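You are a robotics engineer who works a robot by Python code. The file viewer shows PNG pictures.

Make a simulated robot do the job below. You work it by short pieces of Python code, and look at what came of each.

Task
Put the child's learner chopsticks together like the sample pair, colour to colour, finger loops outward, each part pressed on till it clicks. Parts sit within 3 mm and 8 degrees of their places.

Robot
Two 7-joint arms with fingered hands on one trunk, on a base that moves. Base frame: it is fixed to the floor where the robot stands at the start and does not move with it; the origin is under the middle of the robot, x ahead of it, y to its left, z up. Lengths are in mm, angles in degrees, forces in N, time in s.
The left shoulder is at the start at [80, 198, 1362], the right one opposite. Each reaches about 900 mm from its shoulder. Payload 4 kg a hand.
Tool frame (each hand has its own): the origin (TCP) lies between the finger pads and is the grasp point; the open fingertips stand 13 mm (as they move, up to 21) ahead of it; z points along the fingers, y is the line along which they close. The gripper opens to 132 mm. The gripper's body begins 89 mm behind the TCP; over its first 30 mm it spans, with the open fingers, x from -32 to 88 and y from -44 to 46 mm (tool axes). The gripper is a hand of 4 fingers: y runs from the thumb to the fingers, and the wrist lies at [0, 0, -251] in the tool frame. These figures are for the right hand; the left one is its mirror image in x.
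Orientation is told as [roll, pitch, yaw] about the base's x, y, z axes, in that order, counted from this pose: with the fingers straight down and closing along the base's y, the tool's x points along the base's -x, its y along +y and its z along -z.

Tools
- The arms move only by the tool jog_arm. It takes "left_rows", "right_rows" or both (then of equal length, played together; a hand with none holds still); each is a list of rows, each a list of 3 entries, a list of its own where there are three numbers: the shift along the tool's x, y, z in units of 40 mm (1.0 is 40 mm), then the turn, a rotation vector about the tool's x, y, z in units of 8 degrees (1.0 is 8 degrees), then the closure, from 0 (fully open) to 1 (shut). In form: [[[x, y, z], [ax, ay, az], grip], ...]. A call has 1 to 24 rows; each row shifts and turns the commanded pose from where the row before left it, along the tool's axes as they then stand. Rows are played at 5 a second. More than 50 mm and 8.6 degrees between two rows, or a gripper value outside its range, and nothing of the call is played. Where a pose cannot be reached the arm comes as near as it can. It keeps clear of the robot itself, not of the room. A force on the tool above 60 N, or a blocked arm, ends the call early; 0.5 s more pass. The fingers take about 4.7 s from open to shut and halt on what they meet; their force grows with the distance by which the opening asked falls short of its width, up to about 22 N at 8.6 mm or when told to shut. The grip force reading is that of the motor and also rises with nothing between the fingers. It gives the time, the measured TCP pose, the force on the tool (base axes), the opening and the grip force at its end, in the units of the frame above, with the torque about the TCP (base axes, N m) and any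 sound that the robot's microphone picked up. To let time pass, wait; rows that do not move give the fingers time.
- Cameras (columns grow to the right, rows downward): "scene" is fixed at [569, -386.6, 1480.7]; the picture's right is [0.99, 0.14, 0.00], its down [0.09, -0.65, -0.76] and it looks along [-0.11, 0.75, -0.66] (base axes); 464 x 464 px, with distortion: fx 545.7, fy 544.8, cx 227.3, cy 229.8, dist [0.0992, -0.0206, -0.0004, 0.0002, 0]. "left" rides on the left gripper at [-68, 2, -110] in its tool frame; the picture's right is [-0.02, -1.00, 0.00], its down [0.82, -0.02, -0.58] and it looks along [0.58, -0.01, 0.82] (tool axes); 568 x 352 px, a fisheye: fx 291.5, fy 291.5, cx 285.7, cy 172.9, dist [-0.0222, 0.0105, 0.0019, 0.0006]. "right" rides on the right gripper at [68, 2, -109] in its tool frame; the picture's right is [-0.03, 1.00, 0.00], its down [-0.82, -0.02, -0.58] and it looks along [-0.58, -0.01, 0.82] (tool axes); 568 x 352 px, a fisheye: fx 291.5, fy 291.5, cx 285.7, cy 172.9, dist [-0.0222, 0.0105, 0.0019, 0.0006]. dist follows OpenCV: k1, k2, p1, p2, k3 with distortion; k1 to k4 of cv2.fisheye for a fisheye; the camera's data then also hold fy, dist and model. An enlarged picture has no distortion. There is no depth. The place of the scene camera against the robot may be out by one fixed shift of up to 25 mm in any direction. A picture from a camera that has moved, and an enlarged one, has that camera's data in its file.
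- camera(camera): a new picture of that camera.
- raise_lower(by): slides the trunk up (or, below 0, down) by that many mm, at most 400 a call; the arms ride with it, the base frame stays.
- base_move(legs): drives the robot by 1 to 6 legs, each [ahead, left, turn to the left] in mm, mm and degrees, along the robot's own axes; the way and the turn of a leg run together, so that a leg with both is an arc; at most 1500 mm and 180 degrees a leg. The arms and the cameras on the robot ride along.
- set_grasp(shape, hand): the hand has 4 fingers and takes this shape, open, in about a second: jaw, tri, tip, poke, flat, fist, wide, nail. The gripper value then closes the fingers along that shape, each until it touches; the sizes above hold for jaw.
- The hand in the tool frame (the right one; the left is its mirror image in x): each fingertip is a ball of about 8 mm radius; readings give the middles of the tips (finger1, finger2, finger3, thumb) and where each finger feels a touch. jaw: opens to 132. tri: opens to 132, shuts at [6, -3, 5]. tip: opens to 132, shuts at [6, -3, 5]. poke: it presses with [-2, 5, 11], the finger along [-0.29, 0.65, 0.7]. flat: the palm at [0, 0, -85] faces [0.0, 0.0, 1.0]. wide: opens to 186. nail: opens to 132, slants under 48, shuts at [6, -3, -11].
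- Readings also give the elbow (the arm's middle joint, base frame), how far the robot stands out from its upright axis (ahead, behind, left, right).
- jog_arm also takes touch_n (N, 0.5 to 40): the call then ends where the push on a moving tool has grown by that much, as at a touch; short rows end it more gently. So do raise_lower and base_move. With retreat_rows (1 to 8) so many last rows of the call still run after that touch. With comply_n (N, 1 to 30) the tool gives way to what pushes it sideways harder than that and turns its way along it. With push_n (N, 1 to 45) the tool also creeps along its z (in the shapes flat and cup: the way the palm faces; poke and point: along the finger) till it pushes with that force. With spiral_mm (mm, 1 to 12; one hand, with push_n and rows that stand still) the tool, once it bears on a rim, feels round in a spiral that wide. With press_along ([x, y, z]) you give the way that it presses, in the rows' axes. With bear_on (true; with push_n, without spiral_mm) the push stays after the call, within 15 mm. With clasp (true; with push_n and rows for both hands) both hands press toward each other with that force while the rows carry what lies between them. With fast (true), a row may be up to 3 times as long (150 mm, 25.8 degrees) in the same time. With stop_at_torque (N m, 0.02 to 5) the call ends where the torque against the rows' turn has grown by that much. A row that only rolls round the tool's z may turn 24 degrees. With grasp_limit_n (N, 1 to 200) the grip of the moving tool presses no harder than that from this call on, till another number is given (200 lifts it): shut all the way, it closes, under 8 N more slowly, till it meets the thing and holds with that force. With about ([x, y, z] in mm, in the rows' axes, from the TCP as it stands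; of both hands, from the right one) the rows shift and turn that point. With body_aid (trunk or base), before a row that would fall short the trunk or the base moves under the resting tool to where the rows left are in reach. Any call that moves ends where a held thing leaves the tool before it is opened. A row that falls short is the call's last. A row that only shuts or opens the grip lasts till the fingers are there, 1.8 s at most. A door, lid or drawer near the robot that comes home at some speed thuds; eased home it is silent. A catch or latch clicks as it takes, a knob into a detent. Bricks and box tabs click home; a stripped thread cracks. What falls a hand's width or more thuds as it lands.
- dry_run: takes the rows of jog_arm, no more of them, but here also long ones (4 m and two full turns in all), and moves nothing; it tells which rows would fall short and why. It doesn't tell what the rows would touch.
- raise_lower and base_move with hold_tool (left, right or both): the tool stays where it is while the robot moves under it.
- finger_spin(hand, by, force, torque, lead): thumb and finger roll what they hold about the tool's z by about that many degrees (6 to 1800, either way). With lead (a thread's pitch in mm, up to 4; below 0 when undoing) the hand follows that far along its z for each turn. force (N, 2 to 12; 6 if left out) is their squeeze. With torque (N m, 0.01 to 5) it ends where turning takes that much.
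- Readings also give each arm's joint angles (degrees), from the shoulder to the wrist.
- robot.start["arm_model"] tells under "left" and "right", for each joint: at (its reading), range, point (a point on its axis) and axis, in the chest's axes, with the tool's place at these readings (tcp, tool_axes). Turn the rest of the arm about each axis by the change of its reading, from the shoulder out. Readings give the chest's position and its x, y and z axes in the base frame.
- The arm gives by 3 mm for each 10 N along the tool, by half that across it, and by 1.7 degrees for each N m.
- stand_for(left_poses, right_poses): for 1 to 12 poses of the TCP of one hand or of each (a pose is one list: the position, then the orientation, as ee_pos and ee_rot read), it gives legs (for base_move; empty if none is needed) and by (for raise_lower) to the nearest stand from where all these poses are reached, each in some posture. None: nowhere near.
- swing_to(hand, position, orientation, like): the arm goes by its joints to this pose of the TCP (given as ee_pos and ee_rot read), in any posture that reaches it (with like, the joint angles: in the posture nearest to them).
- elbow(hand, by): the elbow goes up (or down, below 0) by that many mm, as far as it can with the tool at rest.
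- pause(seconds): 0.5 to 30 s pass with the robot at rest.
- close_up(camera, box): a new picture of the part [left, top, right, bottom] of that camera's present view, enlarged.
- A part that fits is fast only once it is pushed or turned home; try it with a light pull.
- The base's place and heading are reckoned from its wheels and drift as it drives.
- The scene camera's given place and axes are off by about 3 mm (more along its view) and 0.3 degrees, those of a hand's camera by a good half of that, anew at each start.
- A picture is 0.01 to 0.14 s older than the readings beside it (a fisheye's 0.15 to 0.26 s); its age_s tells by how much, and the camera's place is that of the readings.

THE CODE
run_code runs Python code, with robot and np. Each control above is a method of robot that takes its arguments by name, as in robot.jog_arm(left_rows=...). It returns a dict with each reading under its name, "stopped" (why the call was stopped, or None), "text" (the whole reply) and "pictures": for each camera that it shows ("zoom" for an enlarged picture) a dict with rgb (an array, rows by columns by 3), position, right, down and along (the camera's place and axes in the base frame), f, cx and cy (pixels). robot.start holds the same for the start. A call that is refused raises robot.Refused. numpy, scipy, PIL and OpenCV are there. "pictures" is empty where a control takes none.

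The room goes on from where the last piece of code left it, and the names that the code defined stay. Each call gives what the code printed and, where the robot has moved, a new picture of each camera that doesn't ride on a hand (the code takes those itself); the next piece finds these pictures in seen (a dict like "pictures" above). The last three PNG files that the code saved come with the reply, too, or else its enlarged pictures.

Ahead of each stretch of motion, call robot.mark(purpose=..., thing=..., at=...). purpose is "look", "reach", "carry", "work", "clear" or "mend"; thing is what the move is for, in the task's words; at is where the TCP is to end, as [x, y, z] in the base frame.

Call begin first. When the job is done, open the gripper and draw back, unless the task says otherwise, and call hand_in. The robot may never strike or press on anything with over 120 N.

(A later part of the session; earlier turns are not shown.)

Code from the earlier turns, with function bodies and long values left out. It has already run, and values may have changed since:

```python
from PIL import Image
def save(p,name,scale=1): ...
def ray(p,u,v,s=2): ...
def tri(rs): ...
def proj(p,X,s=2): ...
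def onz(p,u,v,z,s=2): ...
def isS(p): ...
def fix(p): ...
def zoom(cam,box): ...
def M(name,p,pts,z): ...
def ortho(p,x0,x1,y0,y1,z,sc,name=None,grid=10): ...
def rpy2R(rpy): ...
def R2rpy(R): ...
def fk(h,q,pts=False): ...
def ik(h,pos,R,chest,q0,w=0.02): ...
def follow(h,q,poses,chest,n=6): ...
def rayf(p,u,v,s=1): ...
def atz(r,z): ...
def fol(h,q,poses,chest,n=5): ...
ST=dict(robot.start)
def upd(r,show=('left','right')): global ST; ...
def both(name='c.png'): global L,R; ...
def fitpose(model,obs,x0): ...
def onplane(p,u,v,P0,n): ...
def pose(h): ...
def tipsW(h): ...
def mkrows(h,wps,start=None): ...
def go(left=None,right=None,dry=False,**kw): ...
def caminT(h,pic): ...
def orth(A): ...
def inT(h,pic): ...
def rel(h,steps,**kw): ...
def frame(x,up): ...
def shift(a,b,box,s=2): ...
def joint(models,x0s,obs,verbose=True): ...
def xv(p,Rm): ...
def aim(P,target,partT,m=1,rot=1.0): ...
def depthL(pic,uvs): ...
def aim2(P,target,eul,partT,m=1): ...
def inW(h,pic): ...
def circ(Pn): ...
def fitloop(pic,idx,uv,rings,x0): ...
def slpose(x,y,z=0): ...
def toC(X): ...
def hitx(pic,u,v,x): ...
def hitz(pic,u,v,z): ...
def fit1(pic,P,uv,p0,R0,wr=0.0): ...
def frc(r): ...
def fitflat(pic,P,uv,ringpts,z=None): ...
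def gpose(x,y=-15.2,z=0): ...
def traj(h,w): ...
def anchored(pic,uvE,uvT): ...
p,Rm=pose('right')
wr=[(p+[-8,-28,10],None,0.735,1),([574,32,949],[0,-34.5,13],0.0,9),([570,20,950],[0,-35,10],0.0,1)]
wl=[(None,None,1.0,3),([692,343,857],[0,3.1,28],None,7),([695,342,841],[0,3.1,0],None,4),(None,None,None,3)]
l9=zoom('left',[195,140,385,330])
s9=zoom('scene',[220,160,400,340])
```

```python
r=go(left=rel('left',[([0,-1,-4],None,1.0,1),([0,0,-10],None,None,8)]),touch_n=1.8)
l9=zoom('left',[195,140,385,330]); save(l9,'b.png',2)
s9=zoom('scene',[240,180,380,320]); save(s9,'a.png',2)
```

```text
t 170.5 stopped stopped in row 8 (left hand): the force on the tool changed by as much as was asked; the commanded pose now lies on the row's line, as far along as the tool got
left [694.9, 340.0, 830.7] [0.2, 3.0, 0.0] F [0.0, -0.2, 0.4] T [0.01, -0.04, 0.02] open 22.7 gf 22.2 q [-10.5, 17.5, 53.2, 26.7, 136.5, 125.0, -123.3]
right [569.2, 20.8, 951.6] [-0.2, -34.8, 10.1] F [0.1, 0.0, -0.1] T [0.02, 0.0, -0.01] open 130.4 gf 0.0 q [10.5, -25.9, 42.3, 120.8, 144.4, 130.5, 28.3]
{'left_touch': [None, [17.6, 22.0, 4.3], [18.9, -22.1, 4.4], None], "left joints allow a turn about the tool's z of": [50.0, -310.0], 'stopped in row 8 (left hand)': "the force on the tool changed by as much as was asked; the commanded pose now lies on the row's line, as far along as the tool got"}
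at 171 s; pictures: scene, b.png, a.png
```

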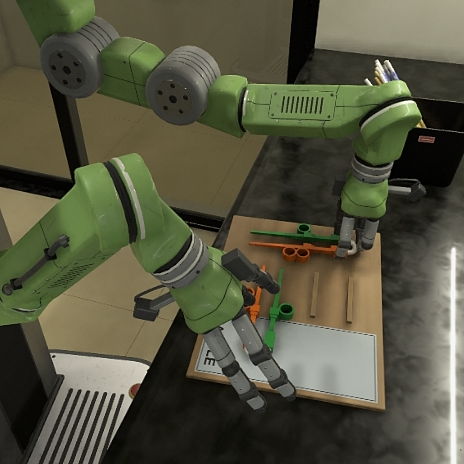

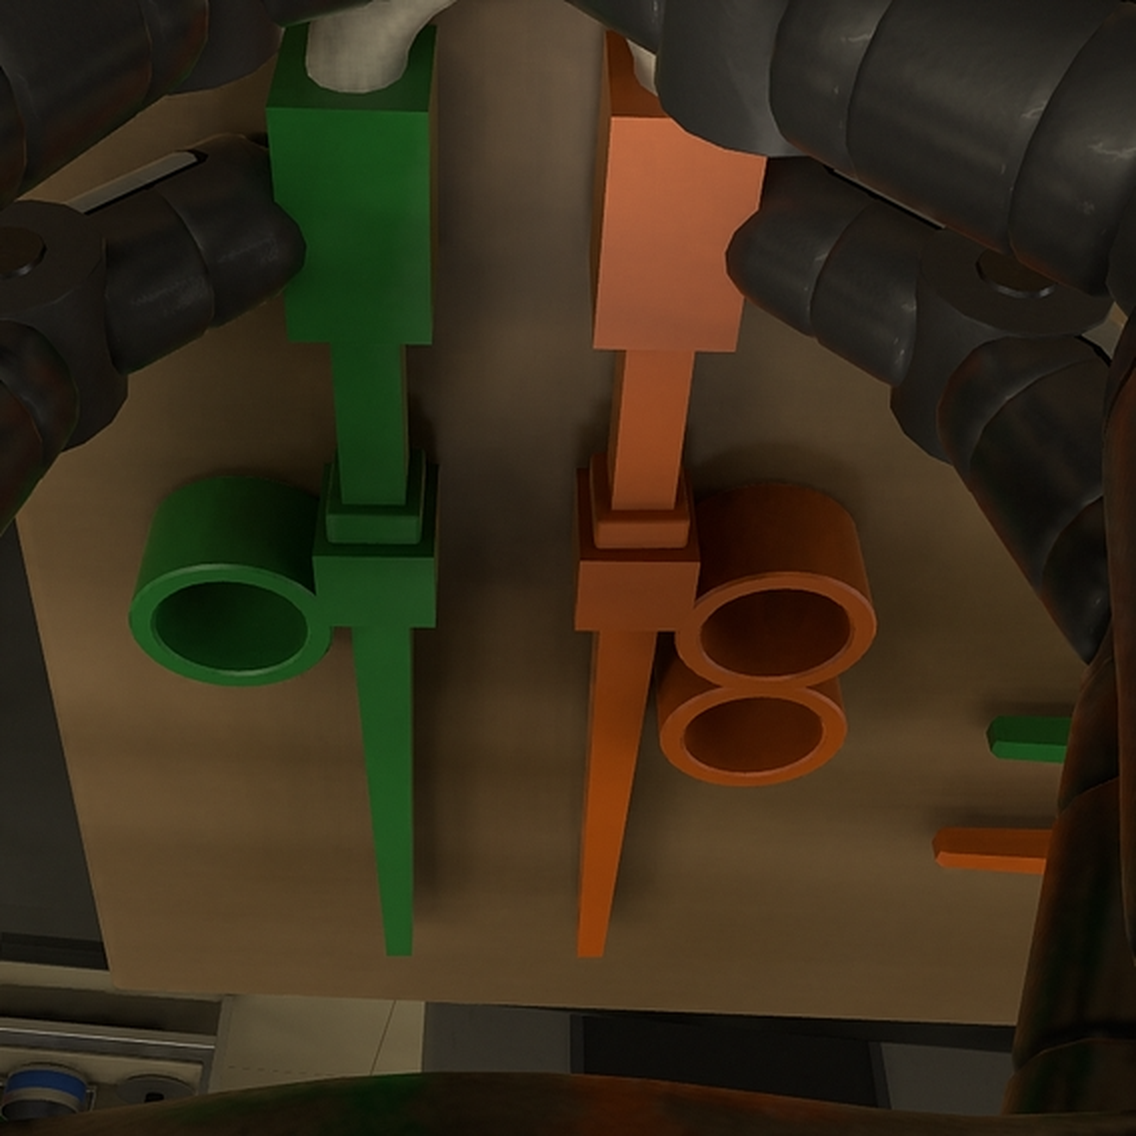

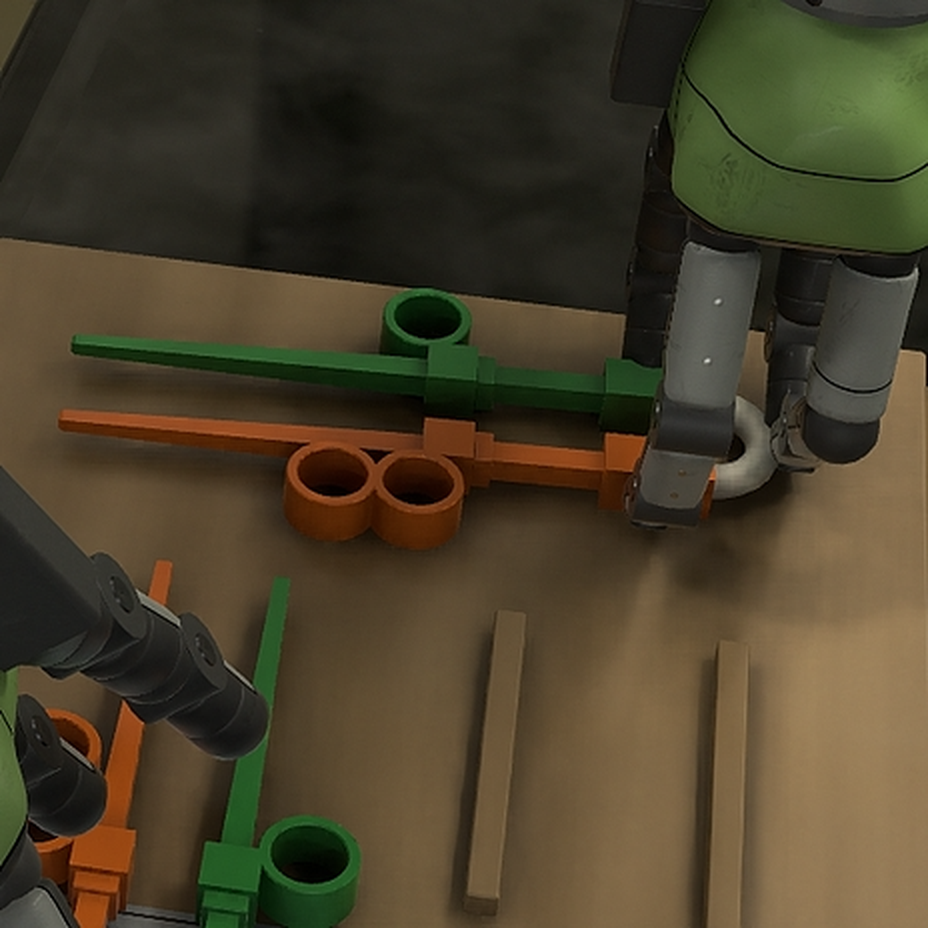

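```python
pl,Rl=pose('left')
robot.mark(purpose='clear',thing="assembled learner chopsticks",at=[705.,345.,950.])
r=go(left=[(None,None,0.6,1),(None,None,0.6,1)])
pl,Rl=pose('left'); print(ST['left_fingertips'])
wl=[(pl+[1.5,0,6],None,0.6,1),(pl+[3,0,22],None,0.5,1),([705,345,944],[0,-12,0],0.0,7),([705,345,950],None,0.0,1)]
d=robot.dry_run(left_rows=mkrows('left',wl))['text']; print(d)
if r['left_opening']>46 and 'every row is in reach' in d:
    r=go(left=wl)
s9=zoom('scene',[235,180,385,330]); save(s9,'a.png',2)
```

```text
t 171.8 stopped None
left [694.3, 340.3, 832.2] [0.2, 3.0, 0.0] F [-0.2, -0.3, 0.8] T [-0.01, -0.02, -0.01] open 52.9 gf 0.0 q [-10.5, 17.5, 53.2, 26.7, 136.5, 125.0, -123.3]
right [568.9, 20.8, 951.7] [-0.2, -34.9, 10.1] F [0.7, -0.3, 0.7] T [-0.01, 0.02, 0.0] open 130.4 gf 0.0 q [10.5, -25.9, 42.3, 120.8, 144.4, 130.5, 28.3]
{'left_mean force': [0.26, -0.09, 0.31], 'left_touch': [None, None, None, [-23.5, -37.6, 13.7]], 'right_mean force': [-0.1, -0.11, 0.05], "left joints allow a turn about the tool's z of": [50.0, -310.0]}
[[-18.3, 34.9, 5.6], [18.6, 34.4, 5.3], [18.0, -35.0, 5.2], [-17.5, -34.2, 6.1]]
every row is in reach
left fingertips at the last pose, as now bent (base frame): [[725.0, 380.0, 947.0], [689.0, 380.0, 940.0], [689.0, 310.0, 940.0], [725.0, 310.0, 946.0]]
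t 174.1 stopped None
left [706.2, 345.8, 949.1] [-0.3, -12.0, 0.0] F [0.2, -0.4, -0.1] T [0.01, 0.01, 0.04] open 130.8 gf 0.1 q [-10.8, 4.0, 74.0, 37.9, 130.3, 131.0, -127.6]
right [568.9, 20.9, 951.8] [-0.2, -34.9, 10.1] F [-0.2, -0.5, 0.6] T [0.03, -0.01, 0.03] open 130.4 gf 0.1 q [10.5, -25.8, 42.3, 120.7, 144.4, 130.5, 28.3]
{"left joints allow a turn about the tool's z of": [50.0, -320.0]}
at 174 s; pictures: scene, a.png
```

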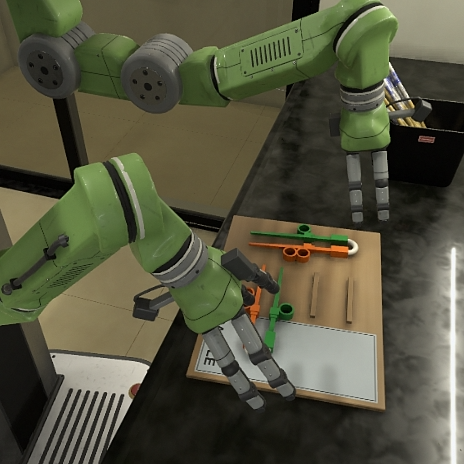

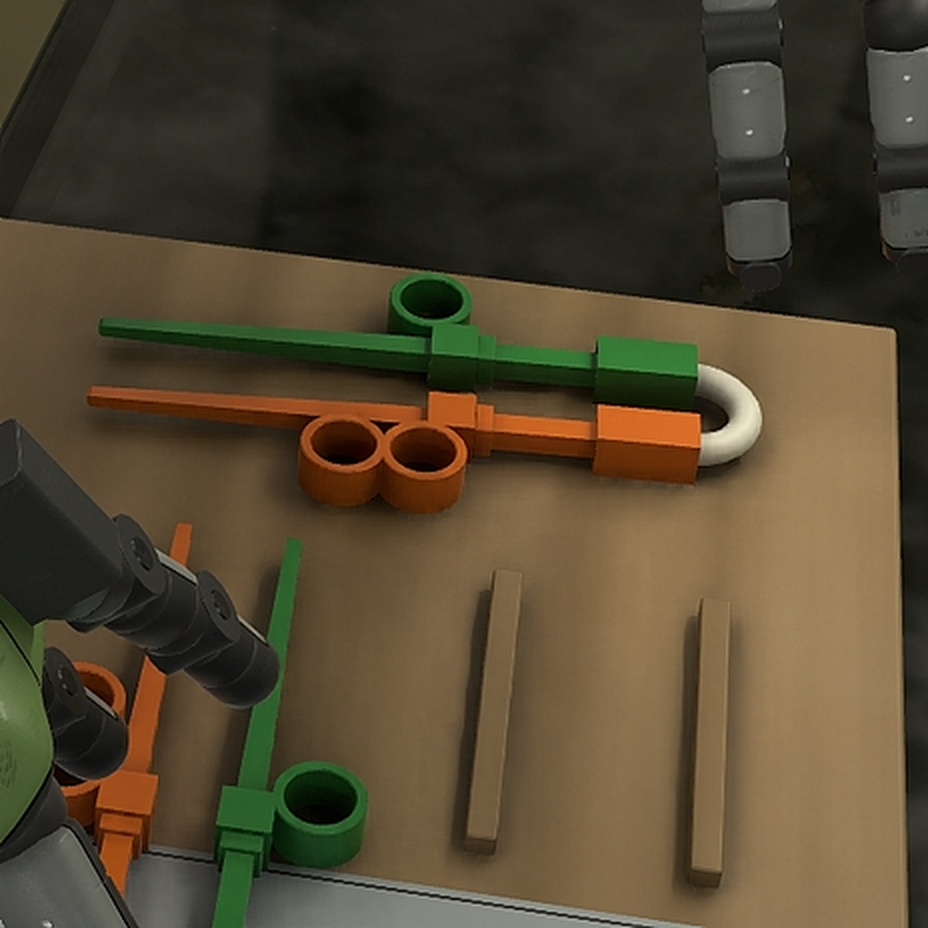

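```python
import cv2
def rect(pic,origin,hd,z,k=5):
    a=np.array([np.cos(hd),np.sin(hd),0]); b=np.array([-a[1],a[0],0])
    xs=np.arange(-60,155,1/k); ys=np.arange(55,-55,-1/k)
    X=np.array([origin[0],origin[1],z])+xs[None,:,None]*a+ys[:,None,None]*b
    uv=proj(pic,X,1).astype('float32')
    im=cv2.remap(np.asarray(pic['rgb']).astype('uint8'),uv[...,0],uv[...,1],cv2.INTER_CUBIC)
    for x in (0,33.6,47,142.6): cv2.line(im,(int((x+60)*k),0),(int((x+60)*k),im.shape[0]),(255,255,255),1)
    return im
sA=zoom('scene',[240,185,365,310]); sB=zoom('scene',[210,255,320,365])
z=829
m1=np.array(onz(s9,598,337,z)); m2=np.array(onz(s9,598,438,z)); oA=(m1+m2)/2
tA=(np.array(onz(s9,101,322,z-5))+np.array(onz(s9,90,391,z-5)))/2; hA=np.arctan2(*(tA-oA)[[1,0]]); print(oA,np.degrees(hA),np.linalg.norm((tA-oA)[:2]))
tB=(np.array(onz(s9,185,525,z-5))+np.array(onz(s9,294,540,z-5)))/2; hB=np.radians(87); oB=tB-np.linalg.norm((tA-oA)[:2])*np.array([np.cos(hB),np.sin(hB),0])
print('tip gaps',np.linalg.norm(np.array(onz(s9,101,322,z-5))-onz(s9,90,391,z-5)),np.linalg.norm(np.array(onz(s9,185,525,z-5))-onz(s9,294,540,z-5)))
Image.fromarray(np.vstack([rect(sA,oA,hA,z),rect(sB,oB,hB,z)])).save('a.png')
l9=zoom('left',[180,30,480,290]); save(l9,'b.png',2)
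```

```text
[668.11 344.34 829.  ] -179.45503253953527 143.13437746126846
tip gaps 30.212200932352577 29.94240848308884
at 174 s; pictures: a.png, b.png
```

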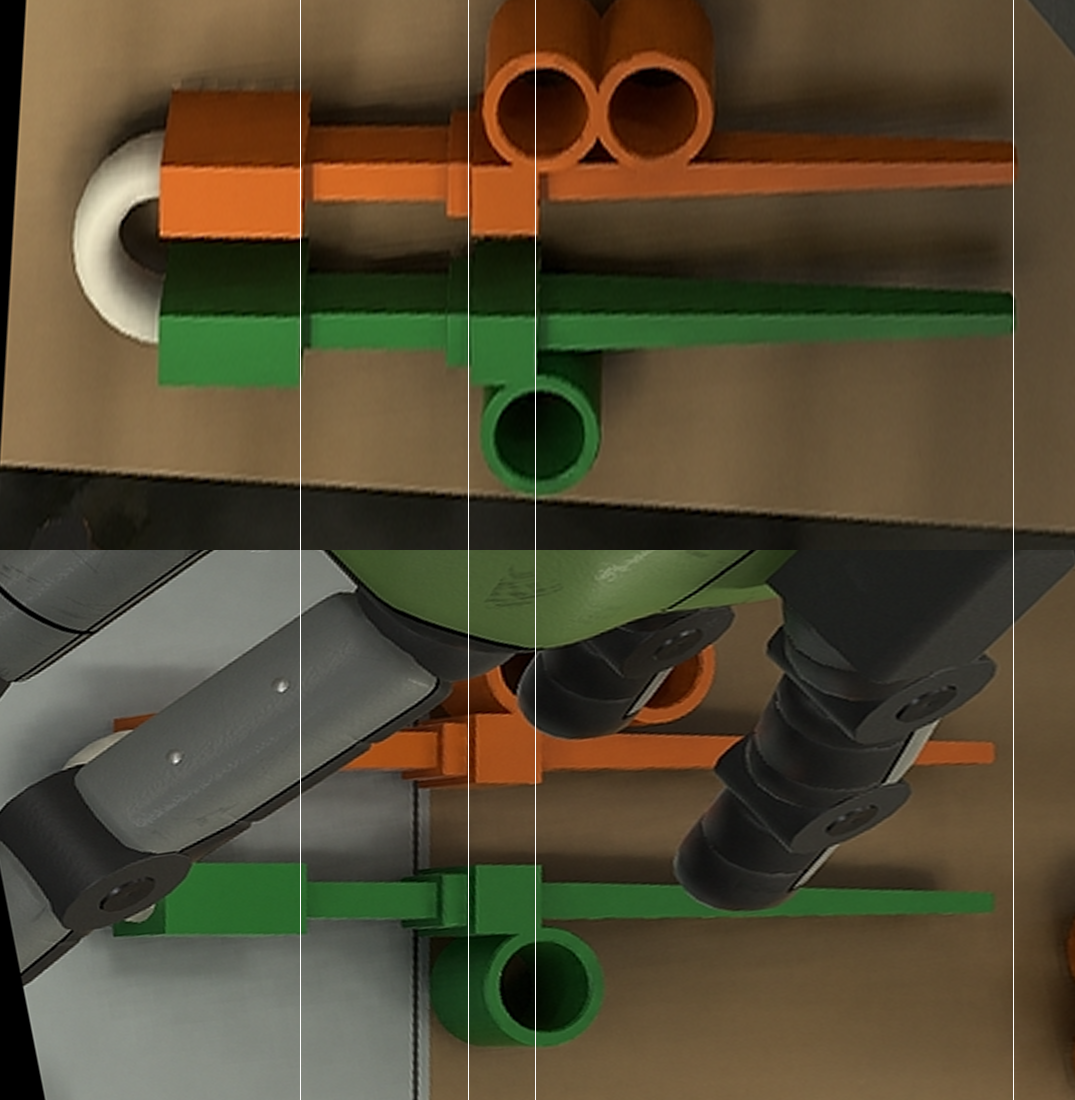

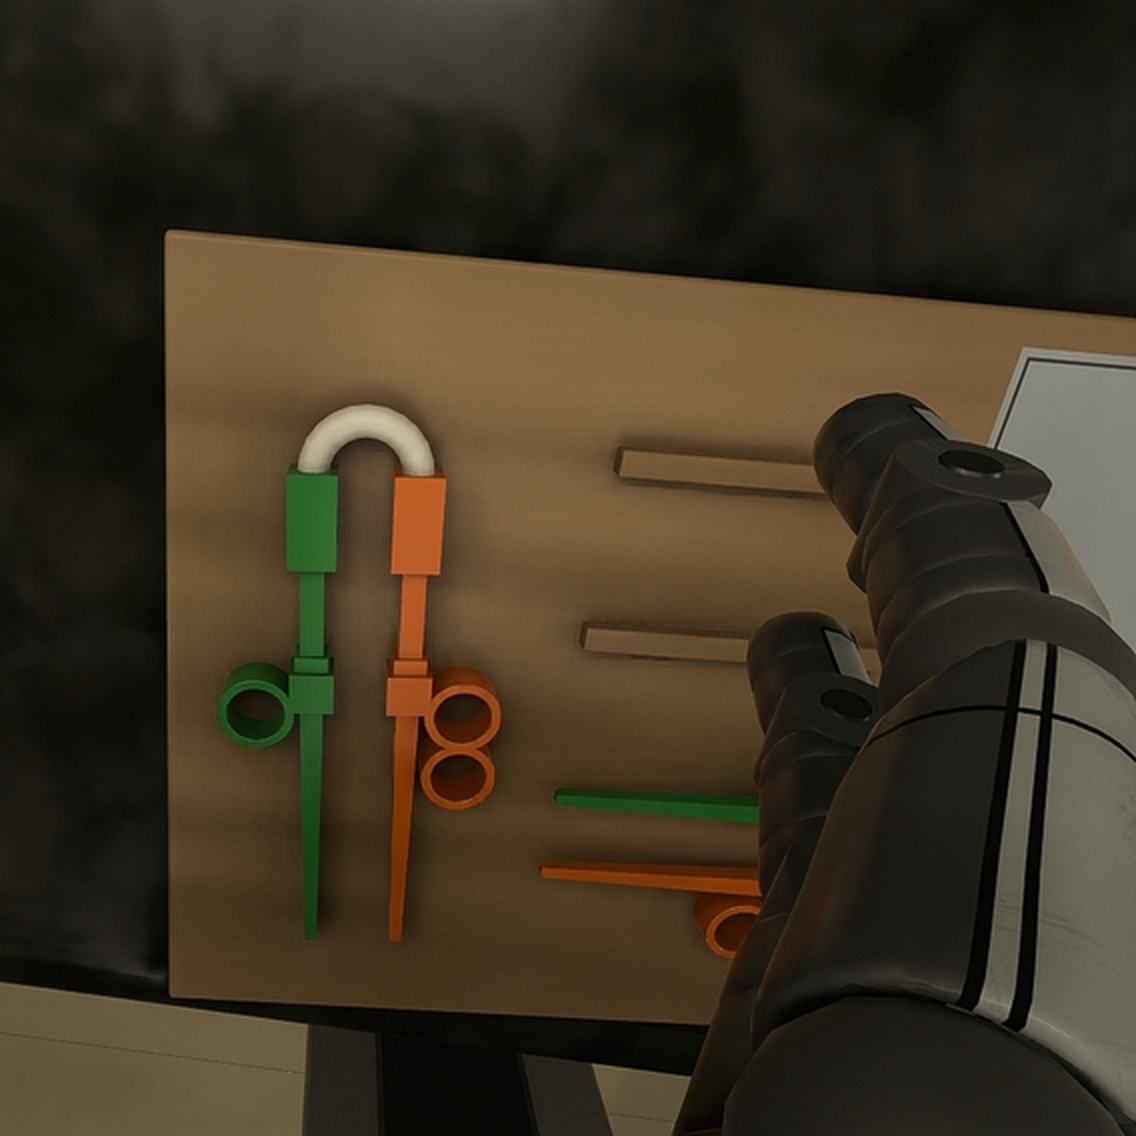

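Request:
hand_in()

```text
Handed in.
```

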